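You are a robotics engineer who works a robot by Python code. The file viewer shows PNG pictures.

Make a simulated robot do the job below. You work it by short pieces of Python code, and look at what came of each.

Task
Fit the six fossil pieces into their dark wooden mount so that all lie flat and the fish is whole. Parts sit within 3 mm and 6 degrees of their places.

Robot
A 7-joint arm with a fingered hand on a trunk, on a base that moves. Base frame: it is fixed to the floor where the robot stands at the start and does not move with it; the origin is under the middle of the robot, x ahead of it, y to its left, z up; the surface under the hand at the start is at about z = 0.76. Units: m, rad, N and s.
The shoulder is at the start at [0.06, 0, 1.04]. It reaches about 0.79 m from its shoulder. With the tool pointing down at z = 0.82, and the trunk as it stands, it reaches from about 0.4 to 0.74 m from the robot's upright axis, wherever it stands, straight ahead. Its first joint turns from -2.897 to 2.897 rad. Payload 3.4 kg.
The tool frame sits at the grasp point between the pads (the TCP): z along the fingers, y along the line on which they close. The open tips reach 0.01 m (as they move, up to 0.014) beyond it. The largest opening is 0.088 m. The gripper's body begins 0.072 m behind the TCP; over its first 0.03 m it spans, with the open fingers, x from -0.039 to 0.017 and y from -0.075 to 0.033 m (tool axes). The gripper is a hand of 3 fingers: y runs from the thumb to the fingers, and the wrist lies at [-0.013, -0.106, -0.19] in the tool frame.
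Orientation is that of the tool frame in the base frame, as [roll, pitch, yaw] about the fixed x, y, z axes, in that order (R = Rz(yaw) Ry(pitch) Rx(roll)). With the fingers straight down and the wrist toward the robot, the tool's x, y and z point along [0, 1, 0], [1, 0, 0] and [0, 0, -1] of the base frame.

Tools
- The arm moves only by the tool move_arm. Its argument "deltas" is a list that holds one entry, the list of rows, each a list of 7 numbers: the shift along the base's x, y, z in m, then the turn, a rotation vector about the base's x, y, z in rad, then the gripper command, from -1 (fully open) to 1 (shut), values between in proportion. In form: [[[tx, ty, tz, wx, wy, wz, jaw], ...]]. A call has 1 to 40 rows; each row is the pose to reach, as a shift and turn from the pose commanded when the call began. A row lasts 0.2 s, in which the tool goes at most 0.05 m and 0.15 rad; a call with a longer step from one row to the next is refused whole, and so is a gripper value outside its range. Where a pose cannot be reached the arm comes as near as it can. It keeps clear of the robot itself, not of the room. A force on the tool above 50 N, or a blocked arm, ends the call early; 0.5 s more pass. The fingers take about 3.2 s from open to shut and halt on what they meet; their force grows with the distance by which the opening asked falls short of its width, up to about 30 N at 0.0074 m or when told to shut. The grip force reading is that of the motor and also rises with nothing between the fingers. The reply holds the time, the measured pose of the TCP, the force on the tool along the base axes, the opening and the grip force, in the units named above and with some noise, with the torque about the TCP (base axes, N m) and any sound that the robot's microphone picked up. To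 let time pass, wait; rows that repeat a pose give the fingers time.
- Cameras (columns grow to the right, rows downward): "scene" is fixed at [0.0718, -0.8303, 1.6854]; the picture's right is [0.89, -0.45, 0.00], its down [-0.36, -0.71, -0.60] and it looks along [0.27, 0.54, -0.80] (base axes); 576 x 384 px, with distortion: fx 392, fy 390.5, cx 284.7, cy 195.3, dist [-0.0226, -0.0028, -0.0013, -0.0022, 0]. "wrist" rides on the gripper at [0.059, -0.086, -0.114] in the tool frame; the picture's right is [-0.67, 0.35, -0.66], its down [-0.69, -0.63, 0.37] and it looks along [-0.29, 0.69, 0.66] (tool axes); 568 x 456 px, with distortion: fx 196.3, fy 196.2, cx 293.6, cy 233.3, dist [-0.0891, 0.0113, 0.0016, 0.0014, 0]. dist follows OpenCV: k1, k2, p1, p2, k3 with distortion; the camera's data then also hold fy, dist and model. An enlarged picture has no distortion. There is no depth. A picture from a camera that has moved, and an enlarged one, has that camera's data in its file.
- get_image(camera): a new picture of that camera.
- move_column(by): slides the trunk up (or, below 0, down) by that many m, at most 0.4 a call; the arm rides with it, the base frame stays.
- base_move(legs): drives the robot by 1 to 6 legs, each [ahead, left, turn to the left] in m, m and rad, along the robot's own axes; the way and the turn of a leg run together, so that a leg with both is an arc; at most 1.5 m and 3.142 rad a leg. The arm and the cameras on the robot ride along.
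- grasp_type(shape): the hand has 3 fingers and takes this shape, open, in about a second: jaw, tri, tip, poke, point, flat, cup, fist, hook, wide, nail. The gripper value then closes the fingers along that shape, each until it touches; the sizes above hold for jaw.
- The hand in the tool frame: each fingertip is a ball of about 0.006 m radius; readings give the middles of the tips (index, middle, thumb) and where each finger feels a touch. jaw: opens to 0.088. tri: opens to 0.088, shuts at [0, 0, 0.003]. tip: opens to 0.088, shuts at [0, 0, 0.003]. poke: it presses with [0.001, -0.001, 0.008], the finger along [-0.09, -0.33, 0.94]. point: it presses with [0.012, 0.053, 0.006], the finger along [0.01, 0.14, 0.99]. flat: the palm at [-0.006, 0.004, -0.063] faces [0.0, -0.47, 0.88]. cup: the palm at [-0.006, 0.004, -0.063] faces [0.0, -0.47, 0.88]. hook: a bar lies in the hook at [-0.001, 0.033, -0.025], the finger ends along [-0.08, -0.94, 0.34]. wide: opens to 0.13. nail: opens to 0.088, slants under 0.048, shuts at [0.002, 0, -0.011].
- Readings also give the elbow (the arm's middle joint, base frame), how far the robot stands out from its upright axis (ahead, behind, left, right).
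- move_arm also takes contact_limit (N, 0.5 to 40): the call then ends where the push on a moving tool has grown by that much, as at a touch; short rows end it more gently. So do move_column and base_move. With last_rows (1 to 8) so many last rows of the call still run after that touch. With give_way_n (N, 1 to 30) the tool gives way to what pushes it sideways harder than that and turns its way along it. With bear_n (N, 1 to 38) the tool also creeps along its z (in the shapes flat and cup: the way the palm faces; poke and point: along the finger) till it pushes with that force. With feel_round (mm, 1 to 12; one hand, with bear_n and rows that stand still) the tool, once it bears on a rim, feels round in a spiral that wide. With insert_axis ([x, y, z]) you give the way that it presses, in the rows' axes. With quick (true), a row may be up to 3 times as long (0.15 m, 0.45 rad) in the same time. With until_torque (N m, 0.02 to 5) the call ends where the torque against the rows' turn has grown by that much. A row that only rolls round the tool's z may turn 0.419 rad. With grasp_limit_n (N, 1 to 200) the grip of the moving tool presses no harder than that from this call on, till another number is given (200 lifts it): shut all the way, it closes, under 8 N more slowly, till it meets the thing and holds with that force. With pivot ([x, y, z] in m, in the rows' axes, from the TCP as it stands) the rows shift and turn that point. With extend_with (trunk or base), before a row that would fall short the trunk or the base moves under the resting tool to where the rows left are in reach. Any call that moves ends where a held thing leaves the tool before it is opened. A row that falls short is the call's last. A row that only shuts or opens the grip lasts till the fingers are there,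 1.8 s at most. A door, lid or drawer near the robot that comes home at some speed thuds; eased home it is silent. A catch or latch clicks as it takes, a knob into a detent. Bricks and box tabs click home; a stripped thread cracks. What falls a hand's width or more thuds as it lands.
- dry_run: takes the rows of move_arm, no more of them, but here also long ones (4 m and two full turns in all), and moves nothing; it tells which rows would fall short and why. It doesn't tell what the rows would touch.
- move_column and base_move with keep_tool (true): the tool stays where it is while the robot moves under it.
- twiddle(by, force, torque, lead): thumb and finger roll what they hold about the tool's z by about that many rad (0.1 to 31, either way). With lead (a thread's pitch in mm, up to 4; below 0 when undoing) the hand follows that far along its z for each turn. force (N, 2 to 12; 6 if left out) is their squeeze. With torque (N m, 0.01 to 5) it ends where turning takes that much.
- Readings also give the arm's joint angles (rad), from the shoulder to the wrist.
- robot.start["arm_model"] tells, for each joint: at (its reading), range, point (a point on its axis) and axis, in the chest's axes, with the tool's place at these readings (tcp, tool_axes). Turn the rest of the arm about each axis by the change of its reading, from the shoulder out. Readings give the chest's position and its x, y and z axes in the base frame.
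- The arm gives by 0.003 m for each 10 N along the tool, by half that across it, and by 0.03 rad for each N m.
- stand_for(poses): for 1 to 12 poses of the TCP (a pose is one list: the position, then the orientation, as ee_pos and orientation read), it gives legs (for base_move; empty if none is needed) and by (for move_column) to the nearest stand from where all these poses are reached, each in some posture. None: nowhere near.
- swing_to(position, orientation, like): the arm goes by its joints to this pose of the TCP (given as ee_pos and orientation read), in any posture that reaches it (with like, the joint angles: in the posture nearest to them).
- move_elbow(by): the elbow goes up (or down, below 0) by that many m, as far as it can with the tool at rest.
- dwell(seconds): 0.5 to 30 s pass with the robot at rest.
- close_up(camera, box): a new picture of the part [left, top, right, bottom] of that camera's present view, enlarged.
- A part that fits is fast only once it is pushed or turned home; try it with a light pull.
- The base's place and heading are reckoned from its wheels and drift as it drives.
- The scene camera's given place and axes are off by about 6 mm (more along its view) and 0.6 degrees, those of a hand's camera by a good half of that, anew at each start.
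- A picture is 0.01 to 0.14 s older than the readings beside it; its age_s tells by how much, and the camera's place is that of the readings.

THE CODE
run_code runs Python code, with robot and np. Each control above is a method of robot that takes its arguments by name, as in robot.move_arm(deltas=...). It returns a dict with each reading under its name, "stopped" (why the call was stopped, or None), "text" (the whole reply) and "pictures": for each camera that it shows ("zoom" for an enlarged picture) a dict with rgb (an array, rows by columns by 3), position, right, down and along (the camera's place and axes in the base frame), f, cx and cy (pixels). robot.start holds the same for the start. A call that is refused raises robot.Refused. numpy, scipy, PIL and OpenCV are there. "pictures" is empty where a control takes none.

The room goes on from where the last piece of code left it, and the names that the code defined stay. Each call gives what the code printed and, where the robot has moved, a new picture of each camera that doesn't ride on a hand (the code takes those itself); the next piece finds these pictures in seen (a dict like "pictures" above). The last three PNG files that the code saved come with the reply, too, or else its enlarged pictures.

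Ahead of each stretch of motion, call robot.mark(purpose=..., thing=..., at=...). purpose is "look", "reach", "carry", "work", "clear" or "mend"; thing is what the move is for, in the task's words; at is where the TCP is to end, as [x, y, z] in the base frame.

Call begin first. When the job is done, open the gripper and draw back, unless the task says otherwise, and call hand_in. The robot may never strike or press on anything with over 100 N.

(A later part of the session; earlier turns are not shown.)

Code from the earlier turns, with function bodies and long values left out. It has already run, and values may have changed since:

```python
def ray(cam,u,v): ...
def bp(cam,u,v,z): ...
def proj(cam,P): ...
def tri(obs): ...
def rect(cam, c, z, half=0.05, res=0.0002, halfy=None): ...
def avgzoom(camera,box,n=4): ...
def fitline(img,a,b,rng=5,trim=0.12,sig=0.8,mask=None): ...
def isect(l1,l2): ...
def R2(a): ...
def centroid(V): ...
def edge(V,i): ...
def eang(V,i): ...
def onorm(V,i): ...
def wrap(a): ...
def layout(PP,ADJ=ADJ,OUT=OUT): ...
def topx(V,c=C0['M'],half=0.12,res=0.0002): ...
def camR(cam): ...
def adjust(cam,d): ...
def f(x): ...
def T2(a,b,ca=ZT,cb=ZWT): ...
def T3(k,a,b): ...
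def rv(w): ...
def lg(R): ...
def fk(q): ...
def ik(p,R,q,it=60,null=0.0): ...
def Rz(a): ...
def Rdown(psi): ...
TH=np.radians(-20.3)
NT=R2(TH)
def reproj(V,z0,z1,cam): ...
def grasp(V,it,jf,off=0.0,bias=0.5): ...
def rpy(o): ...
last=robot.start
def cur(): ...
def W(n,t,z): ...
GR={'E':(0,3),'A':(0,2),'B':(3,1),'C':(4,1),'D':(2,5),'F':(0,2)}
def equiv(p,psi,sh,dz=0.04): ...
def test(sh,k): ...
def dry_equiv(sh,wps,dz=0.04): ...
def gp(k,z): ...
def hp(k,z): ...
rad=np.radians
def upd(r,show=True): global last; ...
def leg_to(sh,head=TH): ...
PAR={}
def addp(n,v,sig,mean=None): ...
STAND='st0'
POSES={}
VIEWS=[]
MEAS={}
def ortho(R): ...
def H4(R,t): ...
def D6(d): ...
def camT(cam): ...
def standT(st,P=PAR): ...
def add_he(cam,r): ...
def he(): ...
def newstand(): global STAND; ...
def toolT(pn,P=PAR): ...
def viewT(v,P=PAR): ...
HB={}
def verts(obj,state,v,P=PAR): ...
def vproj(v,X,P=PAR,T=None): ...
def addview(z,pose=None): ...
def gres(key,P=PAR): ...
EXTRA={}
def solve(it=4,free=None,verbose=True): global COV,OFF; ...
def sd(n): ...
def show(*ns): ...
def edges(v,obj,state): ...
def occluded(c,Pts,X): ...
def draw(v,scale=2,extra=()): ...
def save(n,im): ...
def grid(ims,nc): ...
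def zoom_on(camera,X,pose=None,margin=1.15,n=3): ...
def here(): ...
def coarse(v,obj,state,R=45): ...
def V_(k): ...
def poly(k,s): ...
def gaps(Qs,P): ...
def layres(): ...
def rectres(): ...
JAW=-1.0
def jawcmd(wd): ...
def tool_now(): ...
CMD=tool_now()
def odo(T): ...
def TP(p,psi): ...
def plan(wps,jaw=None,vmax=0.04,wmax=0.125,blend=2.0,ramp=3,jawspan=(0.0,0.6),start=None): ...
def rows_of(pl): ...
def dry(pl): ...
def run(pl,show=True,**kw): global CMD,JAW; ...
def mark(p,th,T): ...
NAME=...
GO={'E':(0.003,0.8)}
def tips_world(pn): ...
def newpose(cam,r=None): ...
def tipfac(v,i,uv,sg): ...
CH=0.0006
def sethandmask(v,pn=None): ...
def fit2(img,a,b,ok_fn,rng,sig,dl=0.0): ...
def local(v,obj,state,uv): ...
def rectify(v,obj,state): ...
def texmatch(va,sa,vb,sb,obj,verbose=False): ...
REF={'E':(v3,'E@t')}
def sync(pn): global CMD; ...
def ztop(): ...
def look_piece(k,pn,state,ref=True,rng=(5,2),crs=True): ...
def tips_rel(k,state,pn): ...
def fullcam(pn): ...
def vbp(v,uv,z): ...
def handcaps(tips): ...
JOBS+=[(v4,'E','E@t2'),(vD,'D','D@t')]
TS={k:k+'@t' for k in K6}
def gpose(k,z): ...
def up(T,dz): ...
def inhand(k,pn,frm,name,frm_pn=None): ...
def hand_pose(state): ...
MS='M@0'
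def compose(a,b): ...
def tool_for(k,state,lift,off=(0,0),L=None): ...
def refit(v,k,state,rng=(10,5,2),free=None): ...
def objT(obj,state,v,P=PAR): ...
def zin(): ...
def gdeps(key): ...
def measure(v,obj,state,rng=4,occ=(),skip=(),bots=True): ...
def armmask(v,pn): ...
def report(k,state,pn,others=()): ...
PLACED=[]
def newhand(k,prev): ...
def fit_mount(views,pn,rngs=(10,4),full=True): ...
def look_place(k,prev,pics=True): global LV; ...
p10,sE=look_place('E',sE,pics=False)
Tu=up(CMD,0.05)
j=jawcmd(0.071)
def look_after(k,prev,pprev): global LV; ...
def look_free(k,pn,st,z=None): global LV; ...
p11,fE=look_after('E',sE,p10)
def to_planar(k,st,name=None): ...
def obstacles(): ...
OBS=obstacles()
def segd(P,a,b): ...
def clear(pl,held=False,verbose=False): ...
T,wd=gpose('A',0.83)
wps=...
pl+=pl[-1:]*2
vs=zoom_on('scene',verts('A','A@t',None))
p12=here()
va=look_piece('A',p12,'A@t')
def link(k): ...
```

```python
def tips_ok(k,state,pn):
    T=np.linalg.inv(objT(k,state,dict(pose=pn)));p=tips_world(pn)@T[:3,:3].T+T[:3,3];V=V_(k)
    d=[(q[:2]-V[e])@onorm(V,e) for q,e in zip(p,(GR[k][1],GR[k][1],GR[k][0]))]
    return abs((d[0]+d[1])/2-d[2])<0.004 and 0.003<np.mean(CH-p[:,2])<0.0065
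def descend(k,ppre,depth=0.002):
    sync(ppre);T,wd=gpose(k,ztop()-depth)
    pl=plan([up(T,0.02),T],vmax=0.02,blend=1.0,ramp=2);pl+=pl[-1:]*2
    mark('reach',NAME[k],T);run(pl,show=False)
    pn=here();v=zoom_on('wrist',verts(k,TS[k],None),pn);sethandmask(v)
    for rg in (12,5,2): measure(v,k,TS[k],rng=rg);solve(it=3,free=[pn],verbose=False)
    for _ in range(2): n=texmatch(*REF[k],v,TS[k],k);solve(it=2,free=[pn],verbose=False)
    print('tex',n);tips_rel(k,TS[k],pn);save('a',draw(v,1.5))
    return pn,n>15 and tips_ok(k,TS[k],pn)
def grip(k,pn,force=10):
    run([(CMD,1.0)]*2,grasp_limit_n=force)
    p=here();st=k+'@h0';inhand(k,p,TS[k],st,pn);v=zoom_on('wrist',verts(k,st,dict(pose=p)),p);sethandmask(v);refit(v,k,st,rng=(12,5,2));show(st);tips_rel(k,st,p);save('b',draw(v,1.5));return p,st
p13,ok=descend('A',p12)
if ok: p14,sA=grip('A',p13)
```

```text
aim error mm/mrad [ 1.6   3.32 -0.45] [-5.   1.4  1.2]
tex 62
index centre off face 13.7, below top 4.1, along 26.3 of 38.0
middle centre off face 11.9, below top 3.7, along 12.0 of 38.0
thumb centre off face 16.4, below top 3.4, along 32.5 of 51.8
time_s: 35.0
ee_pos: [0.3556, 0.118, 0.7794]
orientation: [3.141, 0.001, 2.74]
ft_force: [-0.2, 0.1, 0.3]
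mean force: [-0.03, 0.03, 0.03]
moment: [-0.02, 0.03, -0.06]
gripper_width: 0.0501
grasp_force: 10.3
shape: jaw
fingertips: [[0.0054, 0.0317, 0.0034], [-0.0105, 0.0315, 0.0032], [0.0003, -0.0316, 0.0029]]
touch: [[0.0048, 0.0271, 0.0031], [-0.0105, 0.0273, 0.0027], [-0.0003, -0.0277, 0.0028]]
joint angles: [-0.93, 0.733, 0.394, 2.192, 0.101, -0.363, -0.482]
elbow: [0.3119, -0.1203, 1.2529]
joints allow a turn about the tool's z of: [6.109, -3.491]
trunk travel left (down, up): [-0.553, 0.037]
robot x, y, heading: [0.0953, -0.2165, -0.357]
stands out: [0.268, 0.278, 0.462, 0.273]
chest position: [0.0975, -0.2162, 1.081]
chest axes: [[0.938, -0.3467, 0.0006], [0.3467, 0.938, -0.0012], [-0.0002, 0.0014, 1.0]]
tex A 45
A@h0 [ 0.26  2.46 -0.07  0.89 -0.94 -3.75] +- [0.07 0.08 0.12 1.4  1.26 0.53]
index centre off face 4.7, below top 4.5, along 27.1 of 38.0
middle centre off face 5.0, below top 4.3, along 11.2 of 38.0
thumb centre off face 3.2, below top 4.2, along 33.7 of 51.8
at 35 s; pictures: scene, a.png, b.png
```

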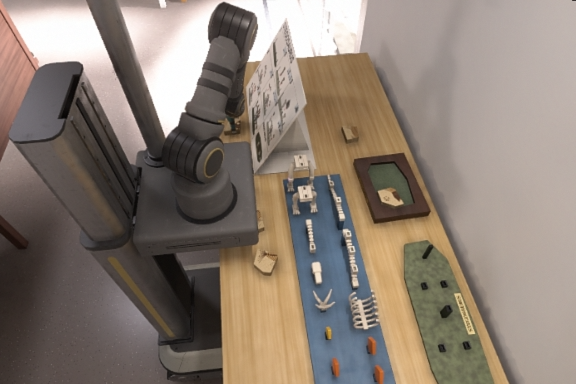

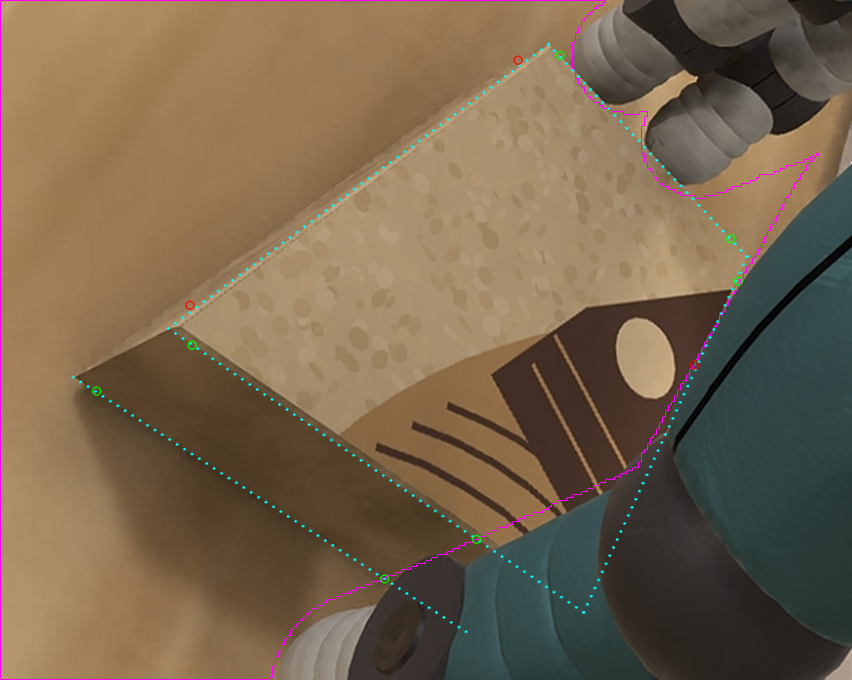

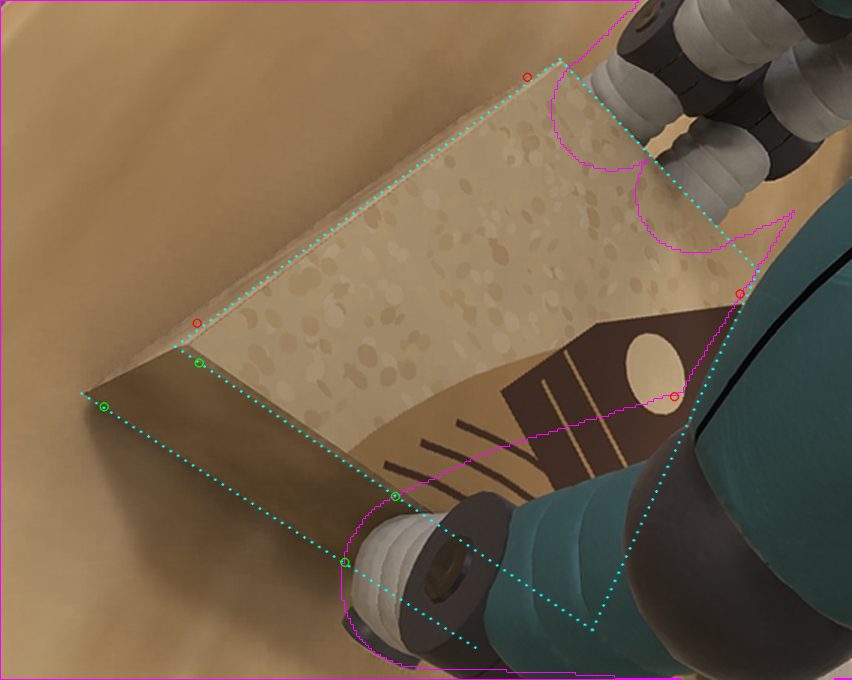

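```python
def refit(v,k,state,rng=(10,5,2),free=None):
    for rg in rng: measure(v,k,state,rng=rg);solve(it=3,verbose=False,free=free or [state])
    if k in REF and REF[k][0] is not v:
        for _ in range(3):
            n=texmatch(*REF[k],v,state,k);solve(it=2,verbose=False,free=free or [state]);measure(v,k,state,rng=1.5)
        print('tex',k,n)
for key in list(MEAS):
    if key[1]=='A' and MEAS[key]: measure(VIEWS[key[0]],'A',key[2],rng=1.5)
solve(it=2)
Th=tool_for('A',sA,0.028,(0,0.004));print(Th[:3,3])
def WP(n,t,z,phi): return odo(TP(W(n,t,z),TH+rad(phi)))
wps=[up(CMD,0.09),WP(0.325,0.21,1.07,78),WP(0.52,0.09,1.135,35),WP(0.69,-0.07,1.06,-18),WP(0.768,-0.125,0.90,-68),Th]
pl=plan(wps,vmax=0.04,blend=3);pl+=pl[-1:]*2
clear(pl,held=True);okk=dry(pl)
```

```text
n 3329 median |r| 0.16 >3: 21
[ 0.6714 -0.3837  0.8257]
{'sign': (0.014, 'piece', 0), 'hip1': (0.152, 'fore', 32), 'hip2': (0.184, 'fore', 34), 'kit': (0.119, 'piece', 30), 'post': (0.086, 'fing', 32), 'wall': (0.031, 'cam', 32)} end q [-0.3   1.09 -0.03  1.11 -0.71  1.09  2.  ]
35 rows: every row is in reach
at 35 s; pictures: scene
```

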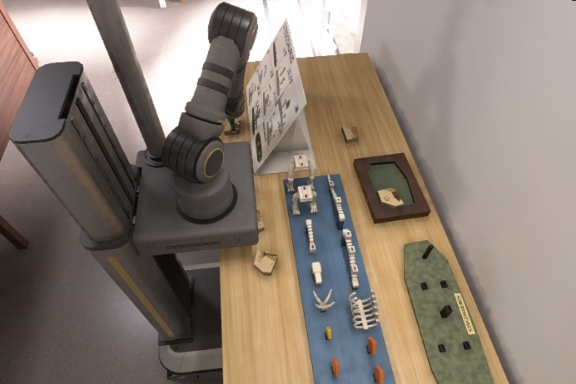

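```python
clear(pl[3:],held=True)
mark('carry',NAME['A'],tool_for('A',sA,0));run(pl)
p15,sA=look_place('A',sA);tips_rel('A',sA,p15)
```

```text
{'sign': (0.054, 'piece', 0), 'hip1': (0.152, 'fore', 29), 'hip2': (0.184, 'fore', 31), 'kit': (0.119, 'piece', 27), 'post': (0.086, 'fing', 29), 'wall': (0.031, 'cam', 29)} end q [-0.31  1.09 -0.05  1.11 -0.69  1.09  1.99]
time_s: 42.3
ee_pos: [0.6732, -0.3862, 0.8272]
orientation: [3.136, 0.002, -0.117]
ft_force: [-0.4, -0.7, -1.3]
mean force: [0.18, -0.17, -0.76]
moment: [-0.05, 0.0, -0.02]
gripper_width: 0.0501
grasp_force: 10.1
shape: jaw
fingertips: [[0.0054, 0.0317, 0.0034], [-0.0105, 0.0315, 0.0032], [0.0003, -0.0316, 0.0029]]
touch: [[0.0048, 0.0268, 0.0028], [-0.0101, 0.0273, 0.0026], [0.0003, -0.0276, 0.0023]]
joint angles: [-0.159, 1.1, 0.201, 1.101, -0.923, 1.175, 2.065]
elbow: [0.3977, -0.2795, 1.1671]
joints allow a turn about the tool's z of: [0.349, -1.396]
trunk travel left (down, up): [-0.553, 0.037]
robot x, y, heading: [0.0953, -0.2165, -0.357]
stands out: [0.649, 0.278, 0.28, 0.273]
chest position: [0.0974, -0.2177, 1.0793]
chest axes: [[0.938, -0.3467, -0.0002], [0.3467, 0.938, -0.0007], [0.0004, 0.0006, 1.0]]
tex A 40
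n 3787 median |r| 0.16 >3: 27
A off (n,t) mm [-0.13  0.68] yaw deg 0.12 above seat mm 29.14 tilt deg [0.99 0.46]
  gaps {'AE': [-0.24, 0.1], 'A2|': [1.03, 1.09], 'A3|': [0.86, 1.07]}
A@h1 [ 0.11  0.19 -0.03 -1.71 19.07  1.95] +- [ 0.56  0.57  0.48  1.33  1.32 13.47]
p15 [ 0.38  0.49 -0.47  0.85  0.52 -0.23] +- [0.41 0.4  0.38 0.82 0.93 0.77]
gap [0.44 0.47] +- [0.21 0.14]
index centre off face 5.1, below top 4.7, along 27.2 of 37.9
middle centre off face 5.4, below top 4.7, along 11.3 of 37.9
thumb centre off face 2.9, below top 4.1, along 33.5 of 51.7
at 42 s; pictures: scene, a.png, b.png, c.png
```

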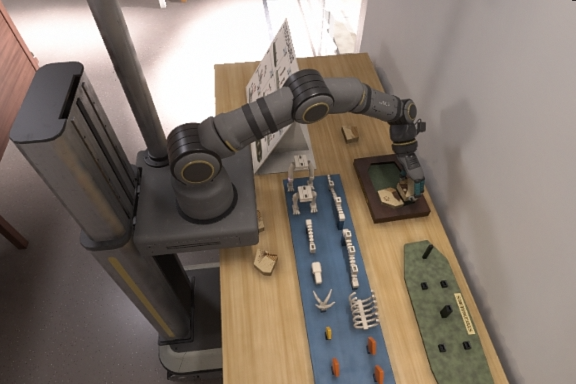

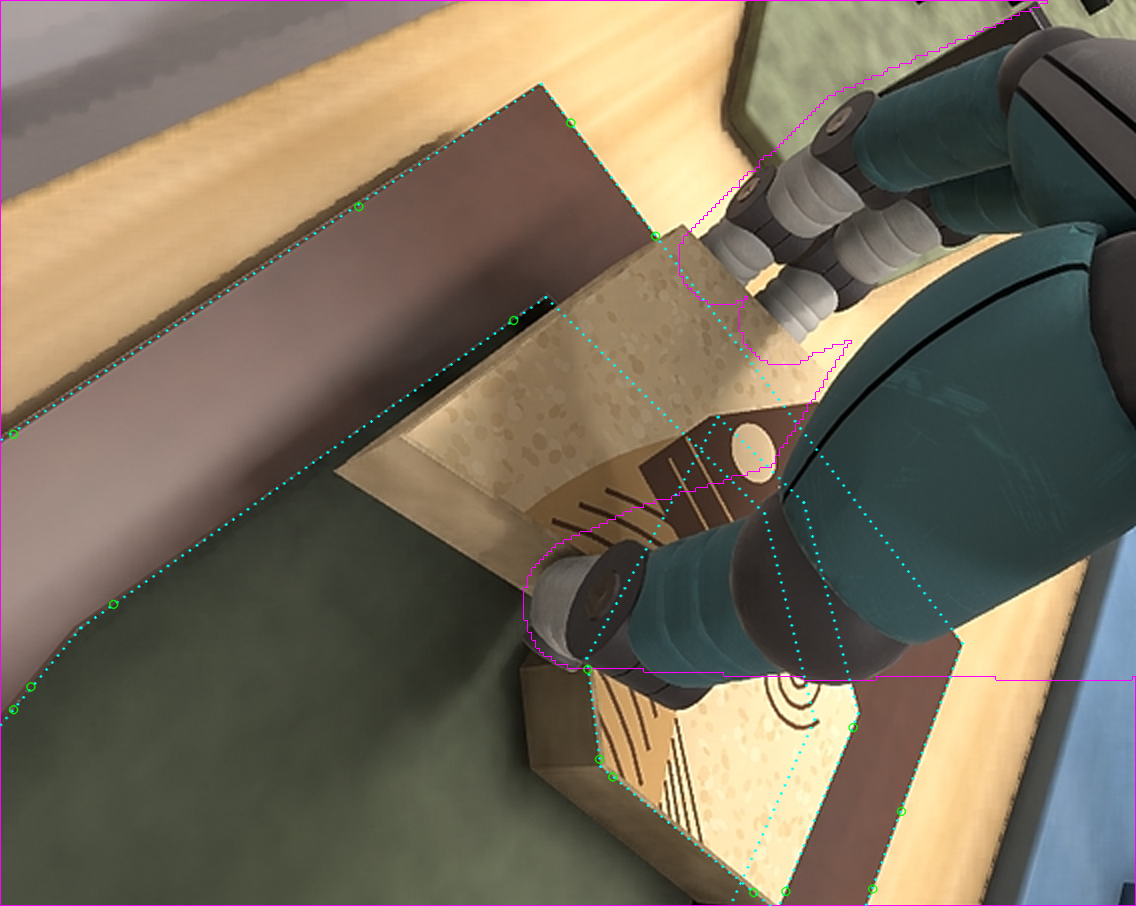

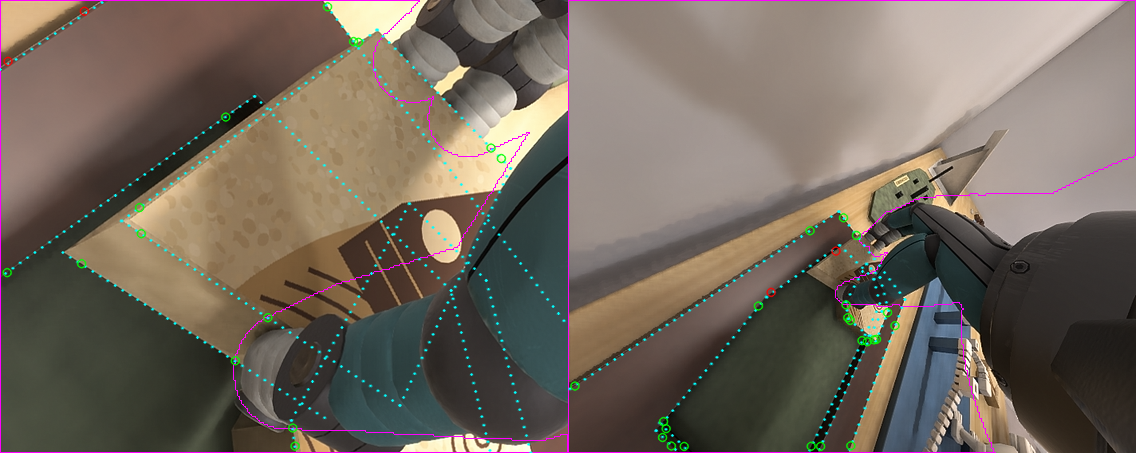

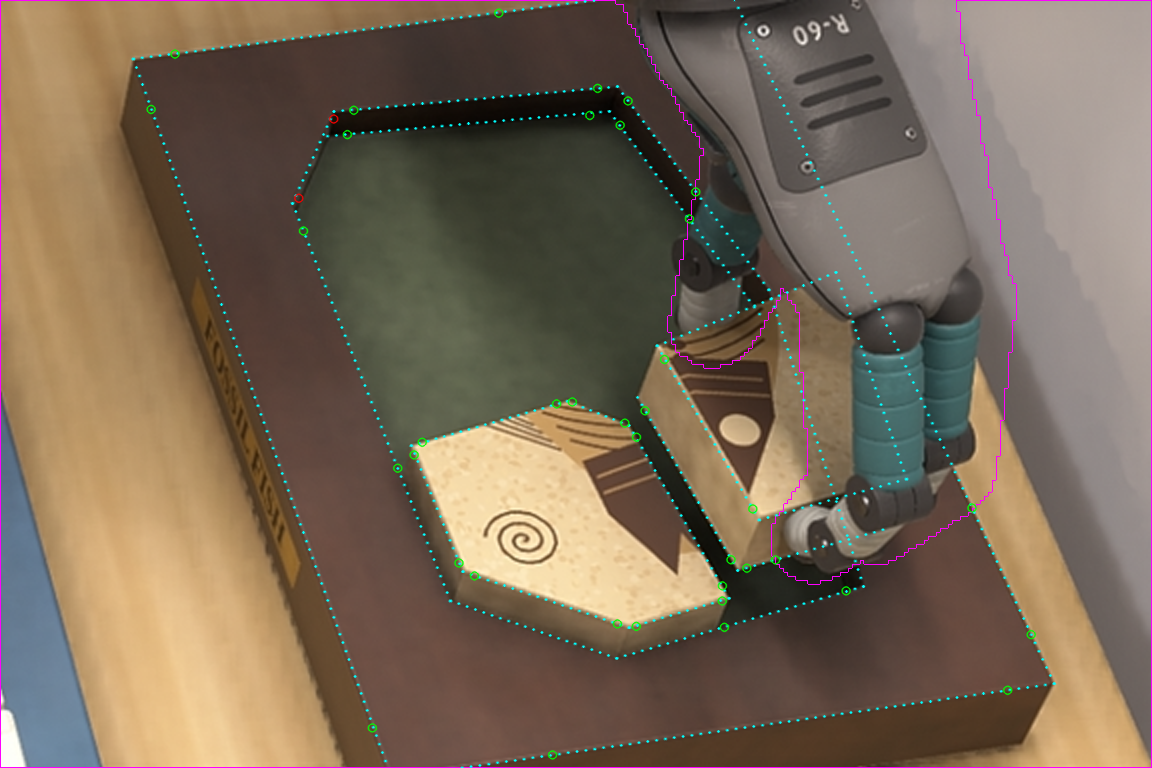

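```python
def handcaps(tips):
    a,b,t=np.array(tips);C=[]
    for f_,kx in ((a,0.006),(b,-0.014)):
        k=np.array([kx,0.025,-0.068]);m=np.array([f_[0]+(kx-f_[0])*.3+.001,0.6*f_[1]+0.022,-0.028]);C+=[(f_,m,0.0075,0.011),(m,k,0.011,0.012)]
    m=np.array([0,0.55*t[1]-0.016,-0.043]);m0=t+[0,-0.004,-0.016];C+=[(t,m0,0.008,0.0095),(m0,m,0.0095,0.011),(m+[0,.003,-.006],np.array([0.002,-0.026,-0.068]),0.0138,0.0203),(np.array([0.002,-0.026,-0.068]),np.array([0,-0.024,-0.085]),0.02,0.02)]
    C+=[(np.array([-0.005,0.02,-0.075]),np.array([-0.012,-0.06,-0.13]),0.02,0.035),(np.array([-0.013,-0.064,-0.134]),np.array([-0.013,-0.106,-0.19]),0.048,0.055)]
    return C
sync(p15)
T1=tool_for('A',sA,0.024,(-0.0003,0.006));T2=tool_for('A',sA,0.007,(-0.0003,0.006));T3=tool_for('A',sA,0.0015,(-0.0002,0.003))
pl=plan([T1,T2,T3],vmax=0.0045,ramp=1,blend=1.0);pl+=pl[-1:]*2
run(pl,contact_limit=2.5)
p16,sA=look_place('A',sA)
```

```text
aim error mm/mrad [-1.29 -3.53  1.05] [ 0.4 -0.1 -0.3]
time_s: 44.6
ee_pos: [0.672, -0.3831, 0.8003]
orientation: [3.14, -0.019, -0.115]
ft_force: [0.2, -0.5, -0.8]
mean force: [0.55, 0.25, -0.77]
moment: [0.0, 0.02, 0.04]
gripper_width: 0.0501
grasp_force: 9.4
shape: jaw
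fingertips: [[0.0054, 0.0317, 0.0034], [-0.0105, 0.0315, 0.0032], [0.0003, -0.0316, 0.0029]]
touch: [[0.005, 0.0266, 0.0031], [-0.0101, 0.027, 0.0035], [0.0, -0.0278, 0.0032]]
joint angles: [-0.176, 1.154, 0.18, 1.098, -0.935, 1.121, 2.119]
elbow: [0.4023, -0.2761, 1.1539]
joints allow a turn about the tool's z of: [0.349, -2.967]
trunk travel left (down, up): [-0.553, 0.037]
robot x, y, heading: [0.0953, -0.2165, -0.357]
stands out: [0.646, 0.278, 0.28, 0.273]
chest position: [0.0974, -0.2177, 1.0793]
chest axes: [[0.938, -0.3467, -0.0002], [0.3467, 0.938, -0.0008], [0.0005, 0.0006, 1.0]]
tex A 0
n 4127 median |r| 0.17 >3: 33
A off (n,t) mm [-0.54  3.82] yaw deg -0.07 above seat mm 1.12 tilt deg [-0.08  0.21]
  gaps {'AE': [0.09, 0.62], 'A2|': [4.28, 4.22], 'A3|': [1.17, 1.18]}
A@h2 [ 0.67  0.23  0.04  0.21  0.58 -5.05] +- [ 0.55  0.56  0.49  4.78  4.67 13.43]
p16 [-0.27  1.02 -0.09  1.01  1.96 -0.8 ] +- [0.36 0.36 0.33 1.1  1.02 0.85]
gap [0.45 0.46] +- [0.21 0.14]
at 45 s; pictures: scene, a.png, b.png, c.png
```

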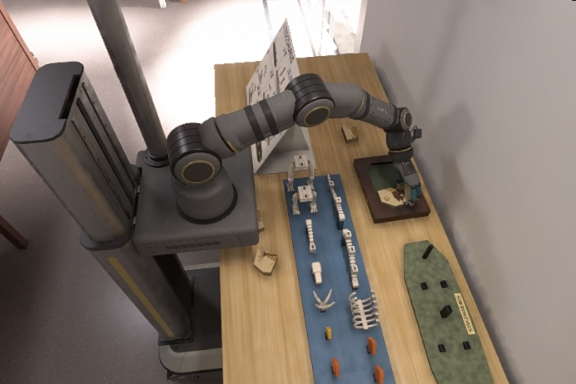

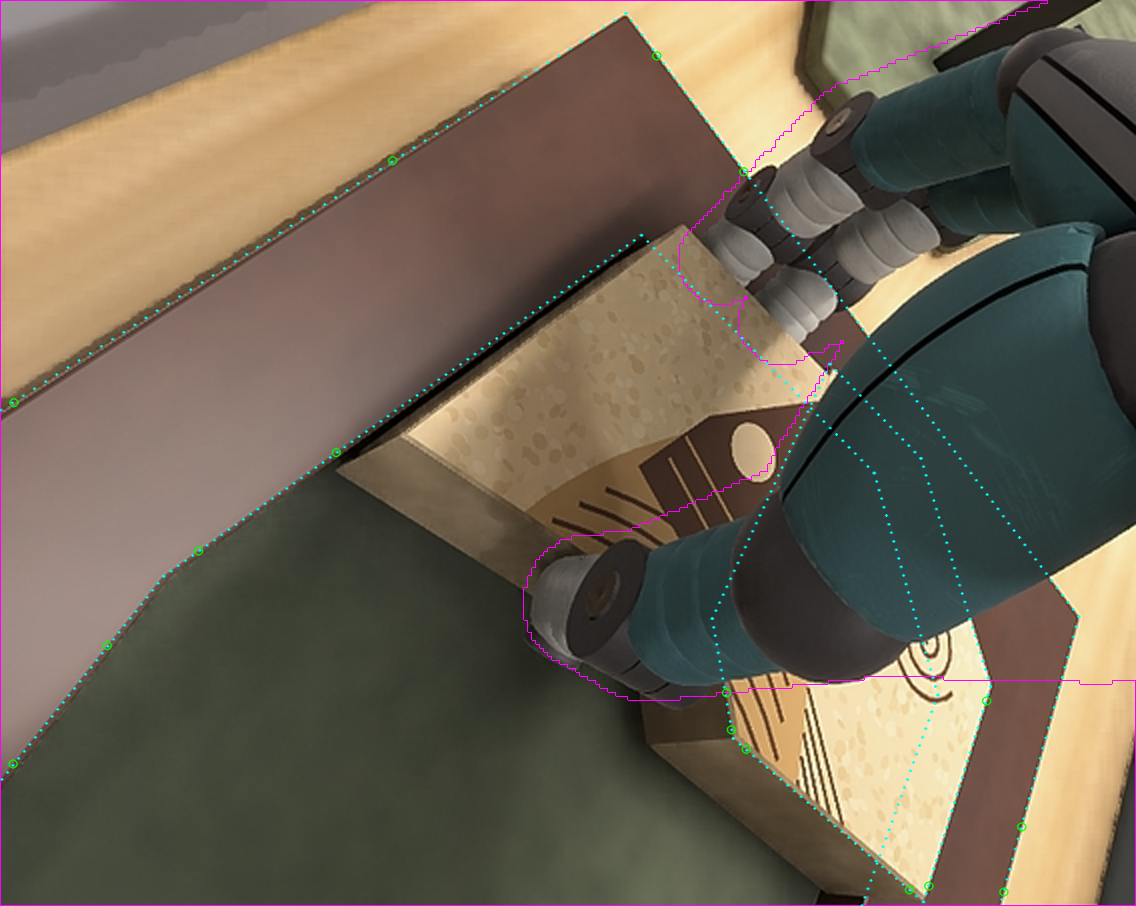

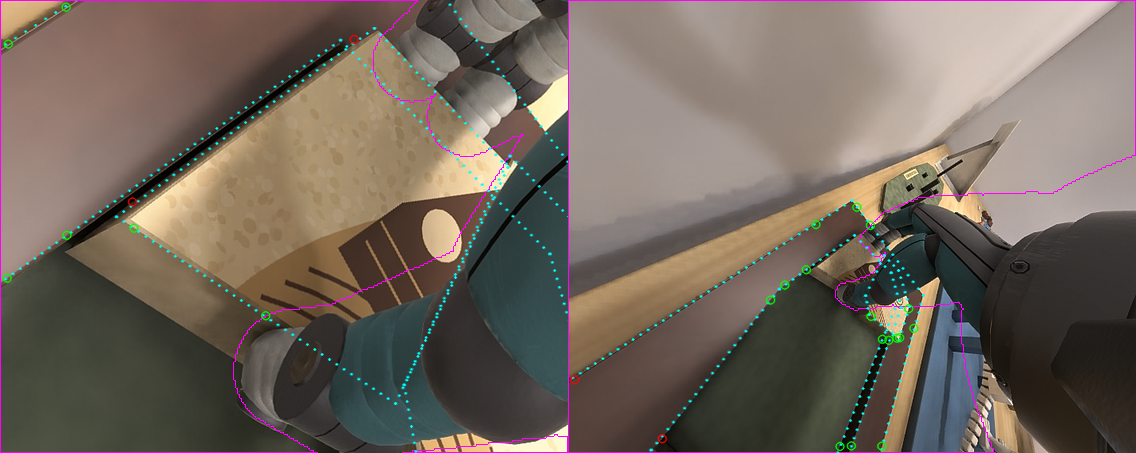

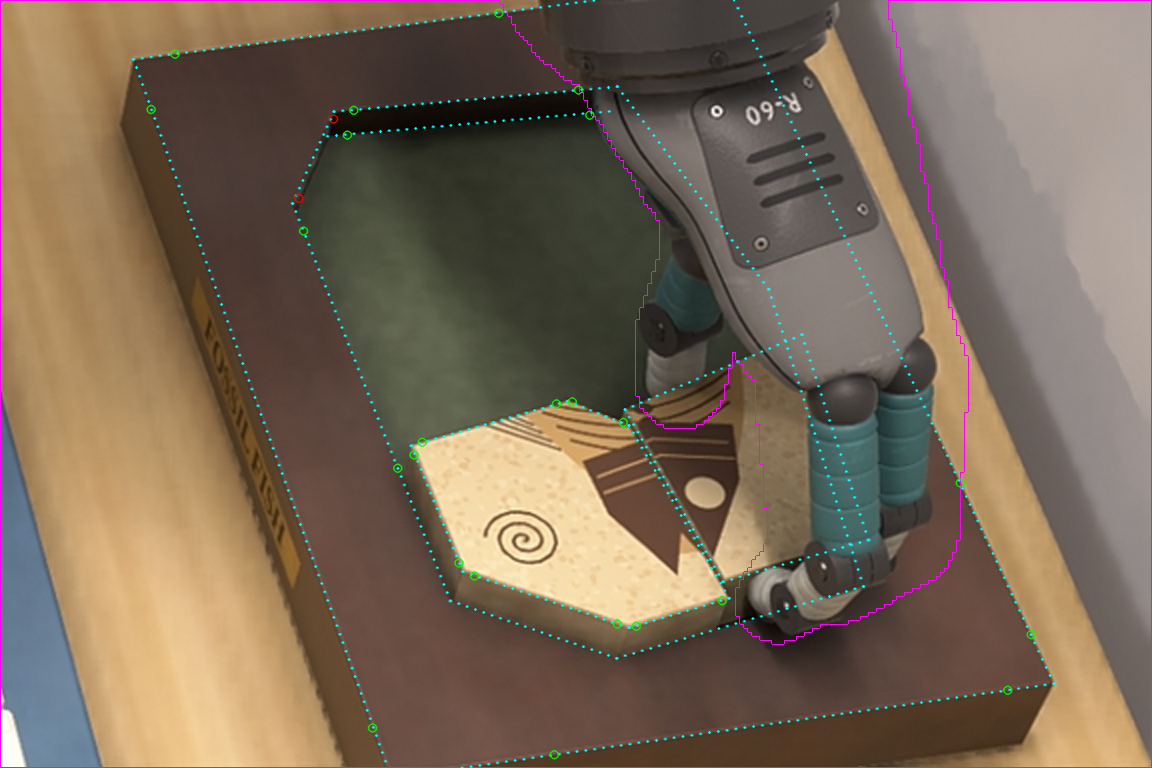

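```python
def refit(v,k,state,rng=(10,5,2),free=None):
    free=free or [state];MEAS[(v['id'],k,state)]={};keep={n:PAR[n].copy() for n in free}
    def tex():
        for _ in range(3): n=texmatch(*REF[k],v,state,k);solve(it=2,verbose=False,free=free)
        return n
    n=tex()
    if n<20:
        EXTRA.pop('tex%d_%d_%s'%(REF[k][0]['id'],v['id'],k),None)
        for a in keep: PAR[a][:]=keep[a]
        for rg in rng: measure(v,k,state,rng=rg);solve(it=3,verbose=False,free=free)
        n=tex()
    measure(v,k,state,rng=1.5);print('tex',k,n);return n
refit(LV[0],'A',sA);measure(LV[3],'A',sA,rng=2);print(texmatch(*REF['A'],LV[3],sA,'A'));solve(it=3);report('A',sA,p16,PLACED);show(sA)
save('a',grid([draw(LV[0],1),draw(LV[3],1)],2))
```

```text
tex A 42
23
n 4211 median |r| 0.17 >3: 27
A off (n,t) mm [-0.89  3.54] yaw deg 0.29 above seat mm 1.53 tilt deg [-0.1   0.14]
  gaps {'AE': [-0.06, 0.2], 'A2|': [4.02, 4.17], 'A3|': [1.39, 1.84]}
A@h2 [-0.04  0.1   0.1  -0.4   0.53  0.44] +- [ 0.55  0.55  0.47  1.26  1.37 13.31]
at 45 s; pictures: a.png
```

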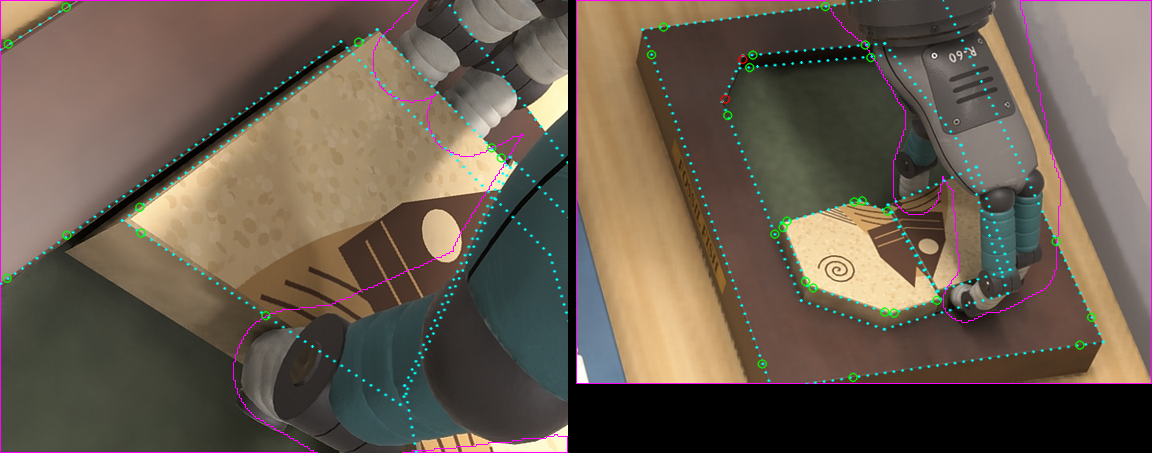

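```python
sync(p16)
T=tool_for('A',sA,0.0002,(0.0003,-0.0004))
pl=plan([up(T,0.0007),T],vmax=0.002,ramp=1,blend=0.5);pl+=pl[-1:]*3
run(pl)
p17,sA=look_place('A',sA)
```

```text
aim error mm/mrad [-0.39  0.53 -0.  ] [-2.6 -1.3  2.9]
time_s: 46.4
ee_pos: [0.6705, -0.3872, 0.7989]
orientation: [3.14, -0.019, -0.115]
ft_force: [-0.3, -0.3, -0.7]
mean force: [0.28, 0.26, -0.67]
moment: [0.0, 0.01, 0.02]
gripper_width: 0.0501
grasp_force: 9.7
shape: jaw
fingertips: [[0.0054, 0.0317, 0.0034], [-0.0105, 0.0315, 0.0032], [0.0003, -0.0316, 0.0029]]
touch: [[0.0051, 0.0273, 0.003], [-0.0101, 0.026, 0.0032], [0.0004, -0.028, 0.0027]]
joint angles: [-0.169, 1.155, 0.176, 1.098, -0.937, 1.114, 2.115]
elbow: [0.4027, -0.2775, 1.1557]
joints allow a turn about the tool's z of: [0.349, -2.967]
trunk travel left (down, up): [-0.553, 0.037]
robot x, y, heading: [0.0953, -0.2165, -0.357]
stands out: [0.646, 0.278, 0.28, 0.273]
chest position: [0.0974, -0.2177, 1.0793]
chest axes: [[0.938, -0.3467, -0.0002], [0.3467, 0.938, -0.0008], [0.0005, 0.0007, 1.0]]
tex A 42
n 4663 median |r| 0.17 >3: 29
A off (n,t) mm [-0.1  -0.54] yaw deg 0.25 above seat mm 0.52 tilt deg [-0.03  0.17]
  gaps {'AE': [0.03, 0.37], 'A2|': [-0.07, 0.04], 'A3|': [0.4, 0.86]}
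A@h3 [-0.05 -0.1  -0.18 -0.18  1.18 -0.89] +- [ 0.54  0.54  0.46  1.22  1.35 13.16]
p17 [ 0.54  0.28  0.93 -0.3   0.64 -0.31] +- [0.32 0.32 0.29 0.95 0.91 0.8 ]
gap [0.36 0.58] +- [0.21 0.14]
at 46 s; pictures: scene, a.png, b.png, c.png
```

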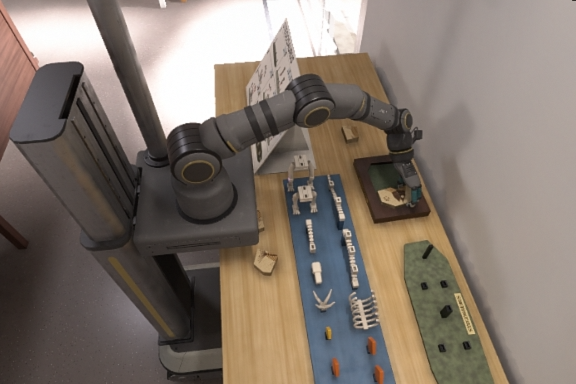

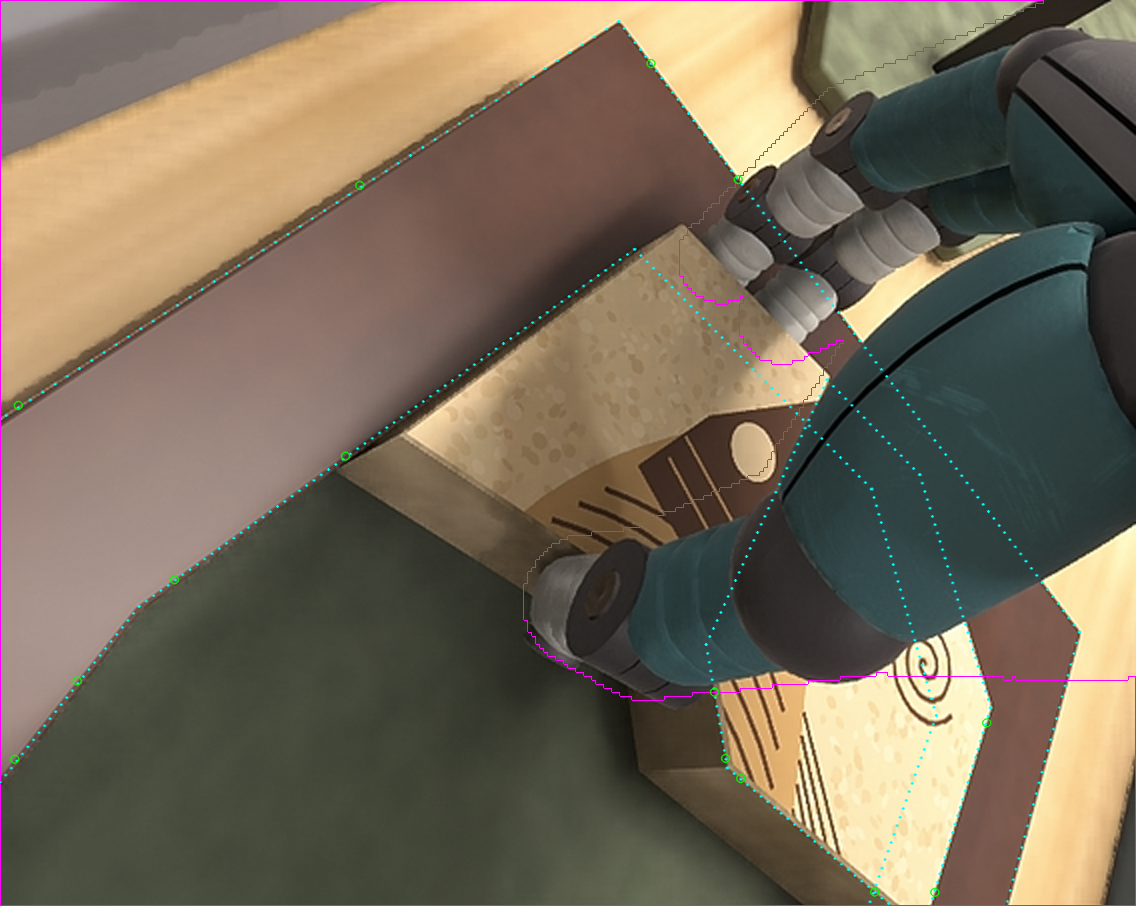

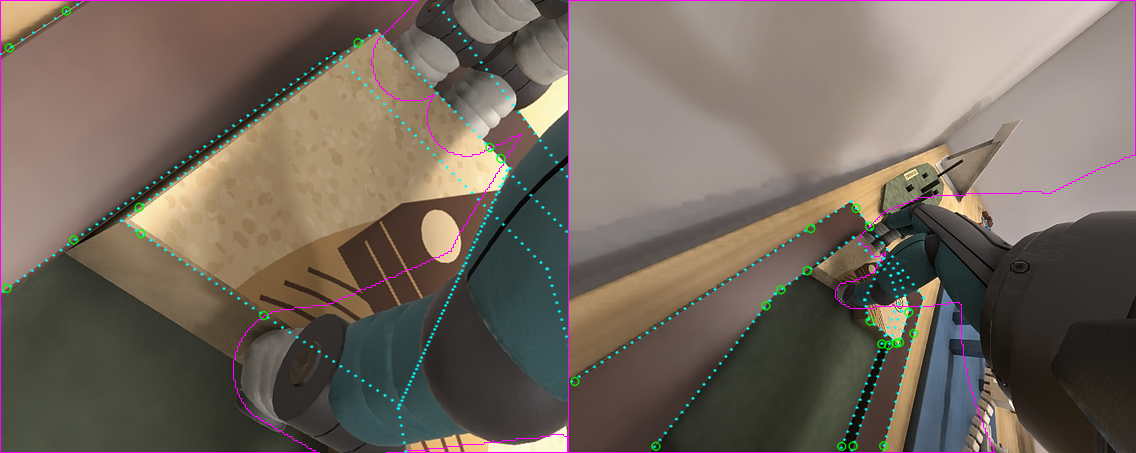

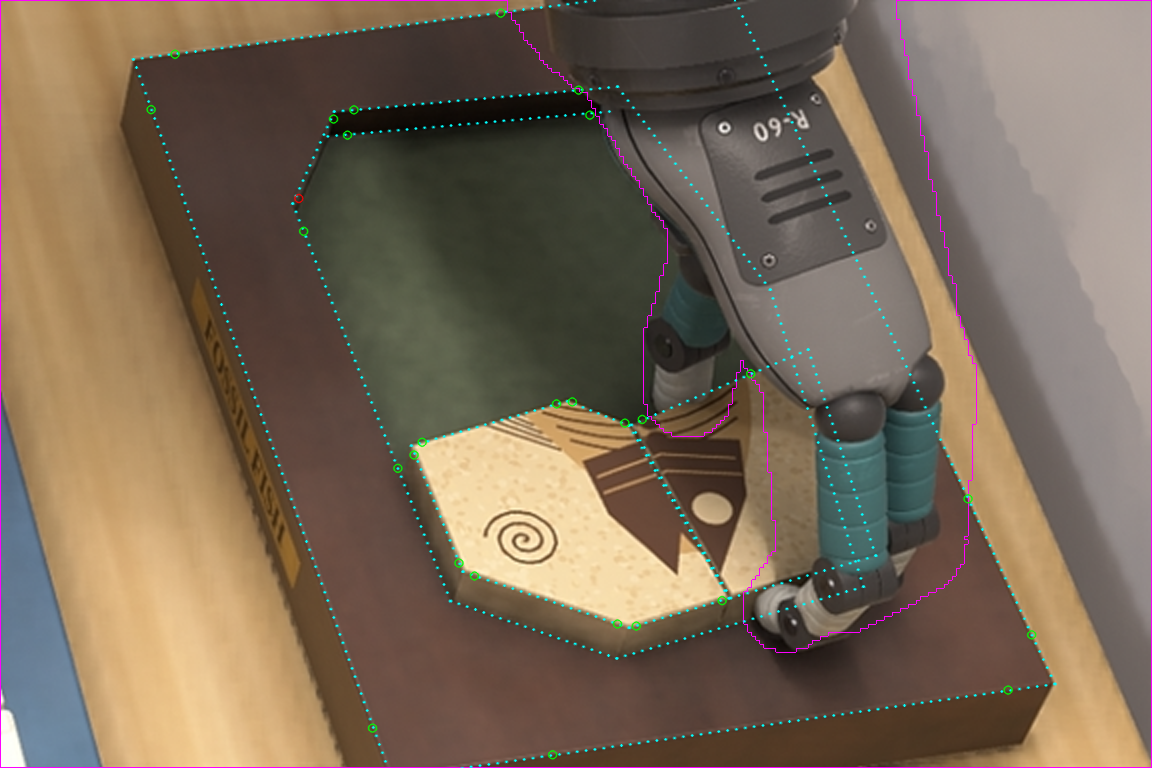

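```python
T=up(CMD,-0.0006);run([(T,1.0)]*2,show=False)
Tu=WP(0.755,-0.115,0.95,-62);mark('clear',NAME['A'],Tu)
run([(CMD,jawcmd(0.066))],show=False)
pl=plan([up(CMD,0.04),Tu],vmax=0.03,ramp=2);pl+=pl[-1:];run(pl)
p18,fA=look_after('A',sA,p17);look_free('A',p18,fA,zin());show('gap','dW')
```

```text
time_s: 50.8
ee_pos: [0.6669, -0.3609, 0.9503]
orientation: [3.139, -0.001, 0.14]
ft_force: [-0.6, -0.1, -0.1]
moment: [0.0, 0.01, 0.02]
gripper_width: 0.067
grasp_force: 0.1
shape: jaw
fingertips: [[0.0049, 0.0389, 0.0032], [-0.0086, 0.0391, 0.0028], [0.0008, -0.0408, 0.0031]]
joint angles: [-0.122, 0.724, 0.283, 1.351, -0.925, 1.159, 1.829]
elbow: [0.3473, -0.2765, 1.2508]
joints allow a turn about the tool's z of: [0.698, -2.967]
trunk travel left (down, up): [-0.553, 0.037]
robot x, y, heading: [0.0953, -0.2165, -0.357]
stands out: [0.62, 0.278, 0.28, 0.273]
chest position: [0.0972, -0.2176, 1.0793]
chest axes: [[0.938, -0.3467, 0.0], [0.3467, 0.938, -0.0007], [0.0003, 0.0007, 1.0]]
tex A 64
n 5595 median |r| 0.18 >3: 32
A off (n,t) mm [ 0.08 -0.33] yaw deg 0.29 above seat mm 0.01 tilt deg [-0.05 -0.09]
  gaps {'AE': [0.28, 0.58], 'A2|': [0.18, 0.29], 'A3|': [0.2, 0.72]}
gap [0.35 0.58] +- [0.21 0.14]
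dW [-2.39 -0.62 -3.23 -3.   -1.39 -1.67] +- [0.29 0.25 0.43 0.64 0.52 0.61]
at 51 s; pictures: scene, a.png, b.png, c.png
```

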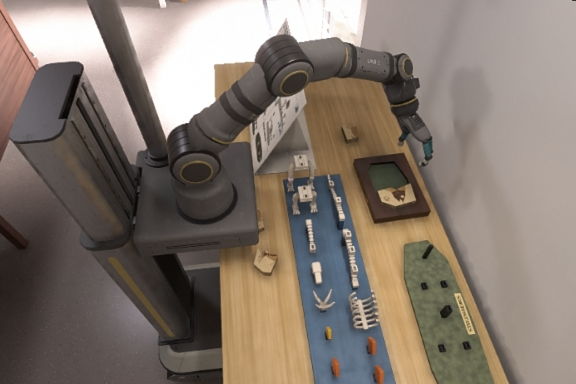

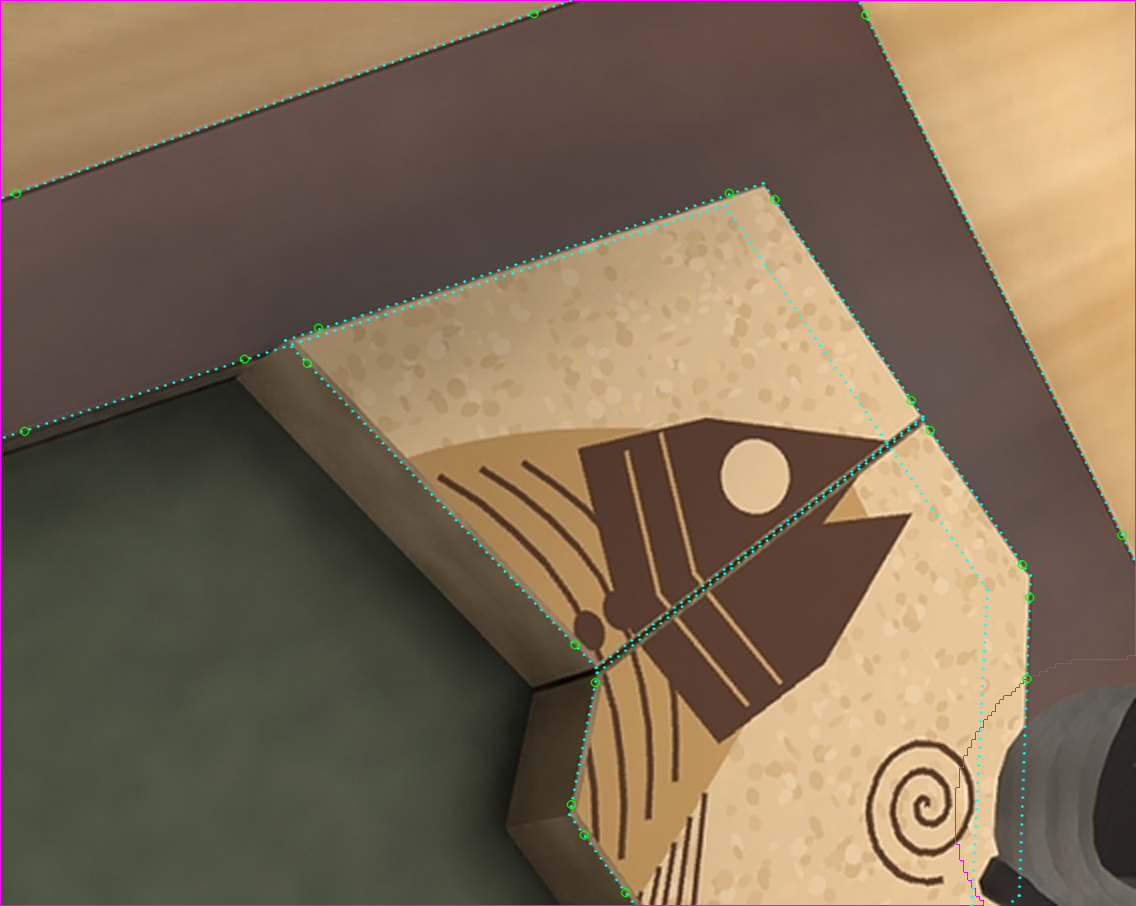

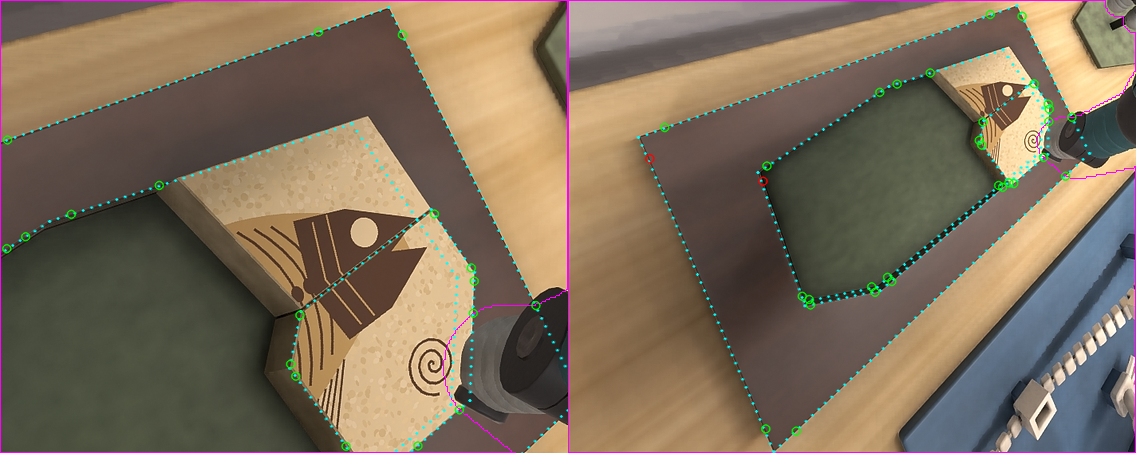

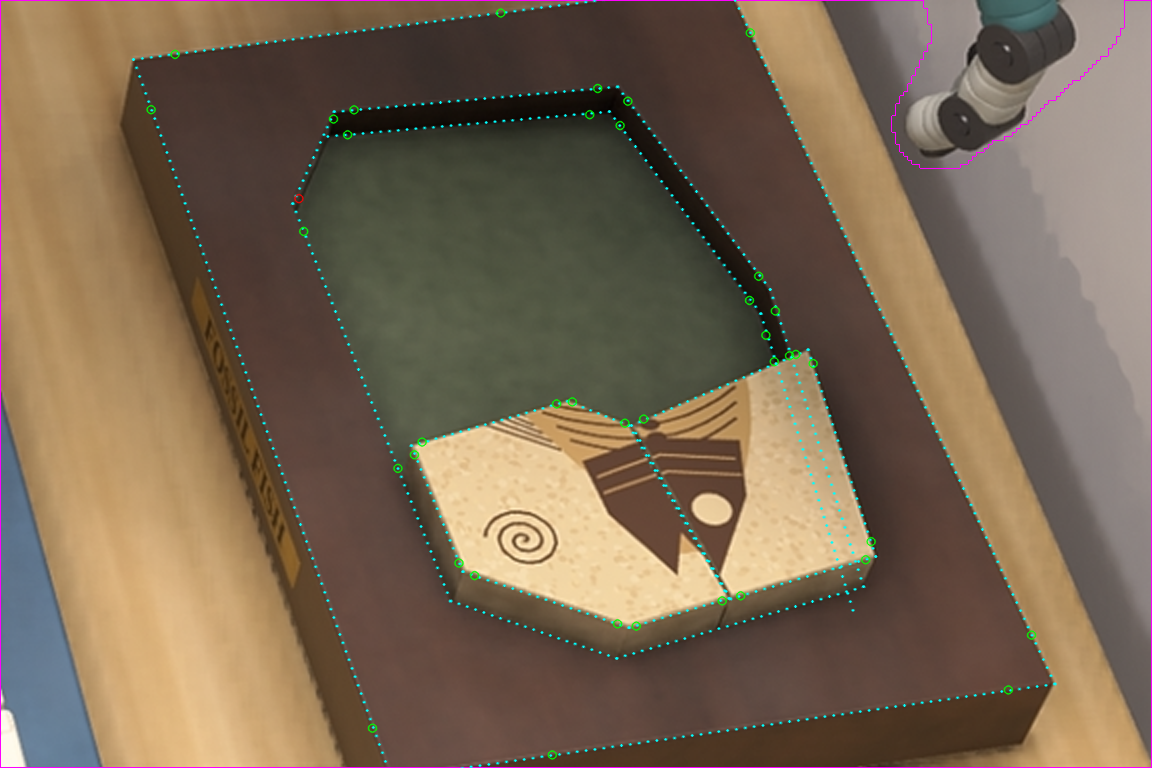

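```python
to_planar('A',fA);sync(p18)
GO['B']=(0.0,0.6);GO['C']=(0.003,0.8);GO['D']=(0.0,0.7);GO['F']=(0.0,0.6)
def ppose(k,lift):
    g=grasp(poly(k,compose(PAR[MS],PAR['L'+k])),*GR[k],*GO[k]);return odo(TP(np.r_[g[0],zin()+CH-0.002+lift],g[1]))
def shoulder_nt():
    Ch=standT(STAND)@H4(ortho(np.array(last['chest axes']).T),last['chest position']);return (Ch@[0.061,0,0,1])[:2]@NT
print(shoulder_nt())
def dry_from(sh,wps):
    d=np.r_[NT@(np.array(sh)-shoulder_nt()),0];pl=[(H4(T[:3,:3],T[:3,3]-d),JAW) for T in wps]
    try: t=robot.dry_run(deltas=[rows_of(pl)])['text'].split('fingertips')[0]
    except robot.Refused as e: t=str(e)
    print(sh,t.strip()[:150])
wB=[WP(0.52,-0.10,0.98,-35),WP(0.34,-0.055,0.96,-19),gpose('B',0.83)[0],gpose('B',0.778)[0],WP(0.34,-0.055,0.96,-16),WP(0.55,-0.06,0.97,-5),ppose('B',0.09),ppose('B',0)]
wC=[ppose('B',0.1),WP(0.52,-0.11,0.98,-40),WP(0.35,-0.15,0.95,-72),gpose('C',0.83)[0],gpose('C',0.778)[0],WP(0.35,-0.15,0.95,-68),WP(0.55,-0.12,0.97,-35),ppose('C',0.09),ppose('C',0)]
for sh in [(0.16,-0.30),(0.17,-0.33),(0.18,-0.35),(0.2,-0.35),(0.2,-0.37),(0.22,-0.38),(0.24,-0.40)]: dry_from(sh,wB+wC)
```

```text
n 5595 median |r| 0.19 >3: 29
aim error mm/mrad [ 0.53  0.29 -0.16] [-0.1 -0.1  1.8]
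[ 0.2325 -0.1748]
(0.16, -0.3) every row is in reach
(0.17, -0.33) every row is in reach
(0.18, -0.35) every row is in reach
(0.2, -0.35) every row is in reach
(0.2, -0.37) every row is in reach
(0.22, -0.38) would fall short: row 12, 13, 14 (row 12: the arm would meet the robot's body; short by 0.039 m and 0.017 rad; another posture of the arm reaches the 
(0.24, -0.4) would fall short: row 12, 13, 14 (row 12: the arm would meet the robot's body; short by 0.077 m and 0.035 rad; another posture of the arm reaches the
at 51 s; pictures: scene
```

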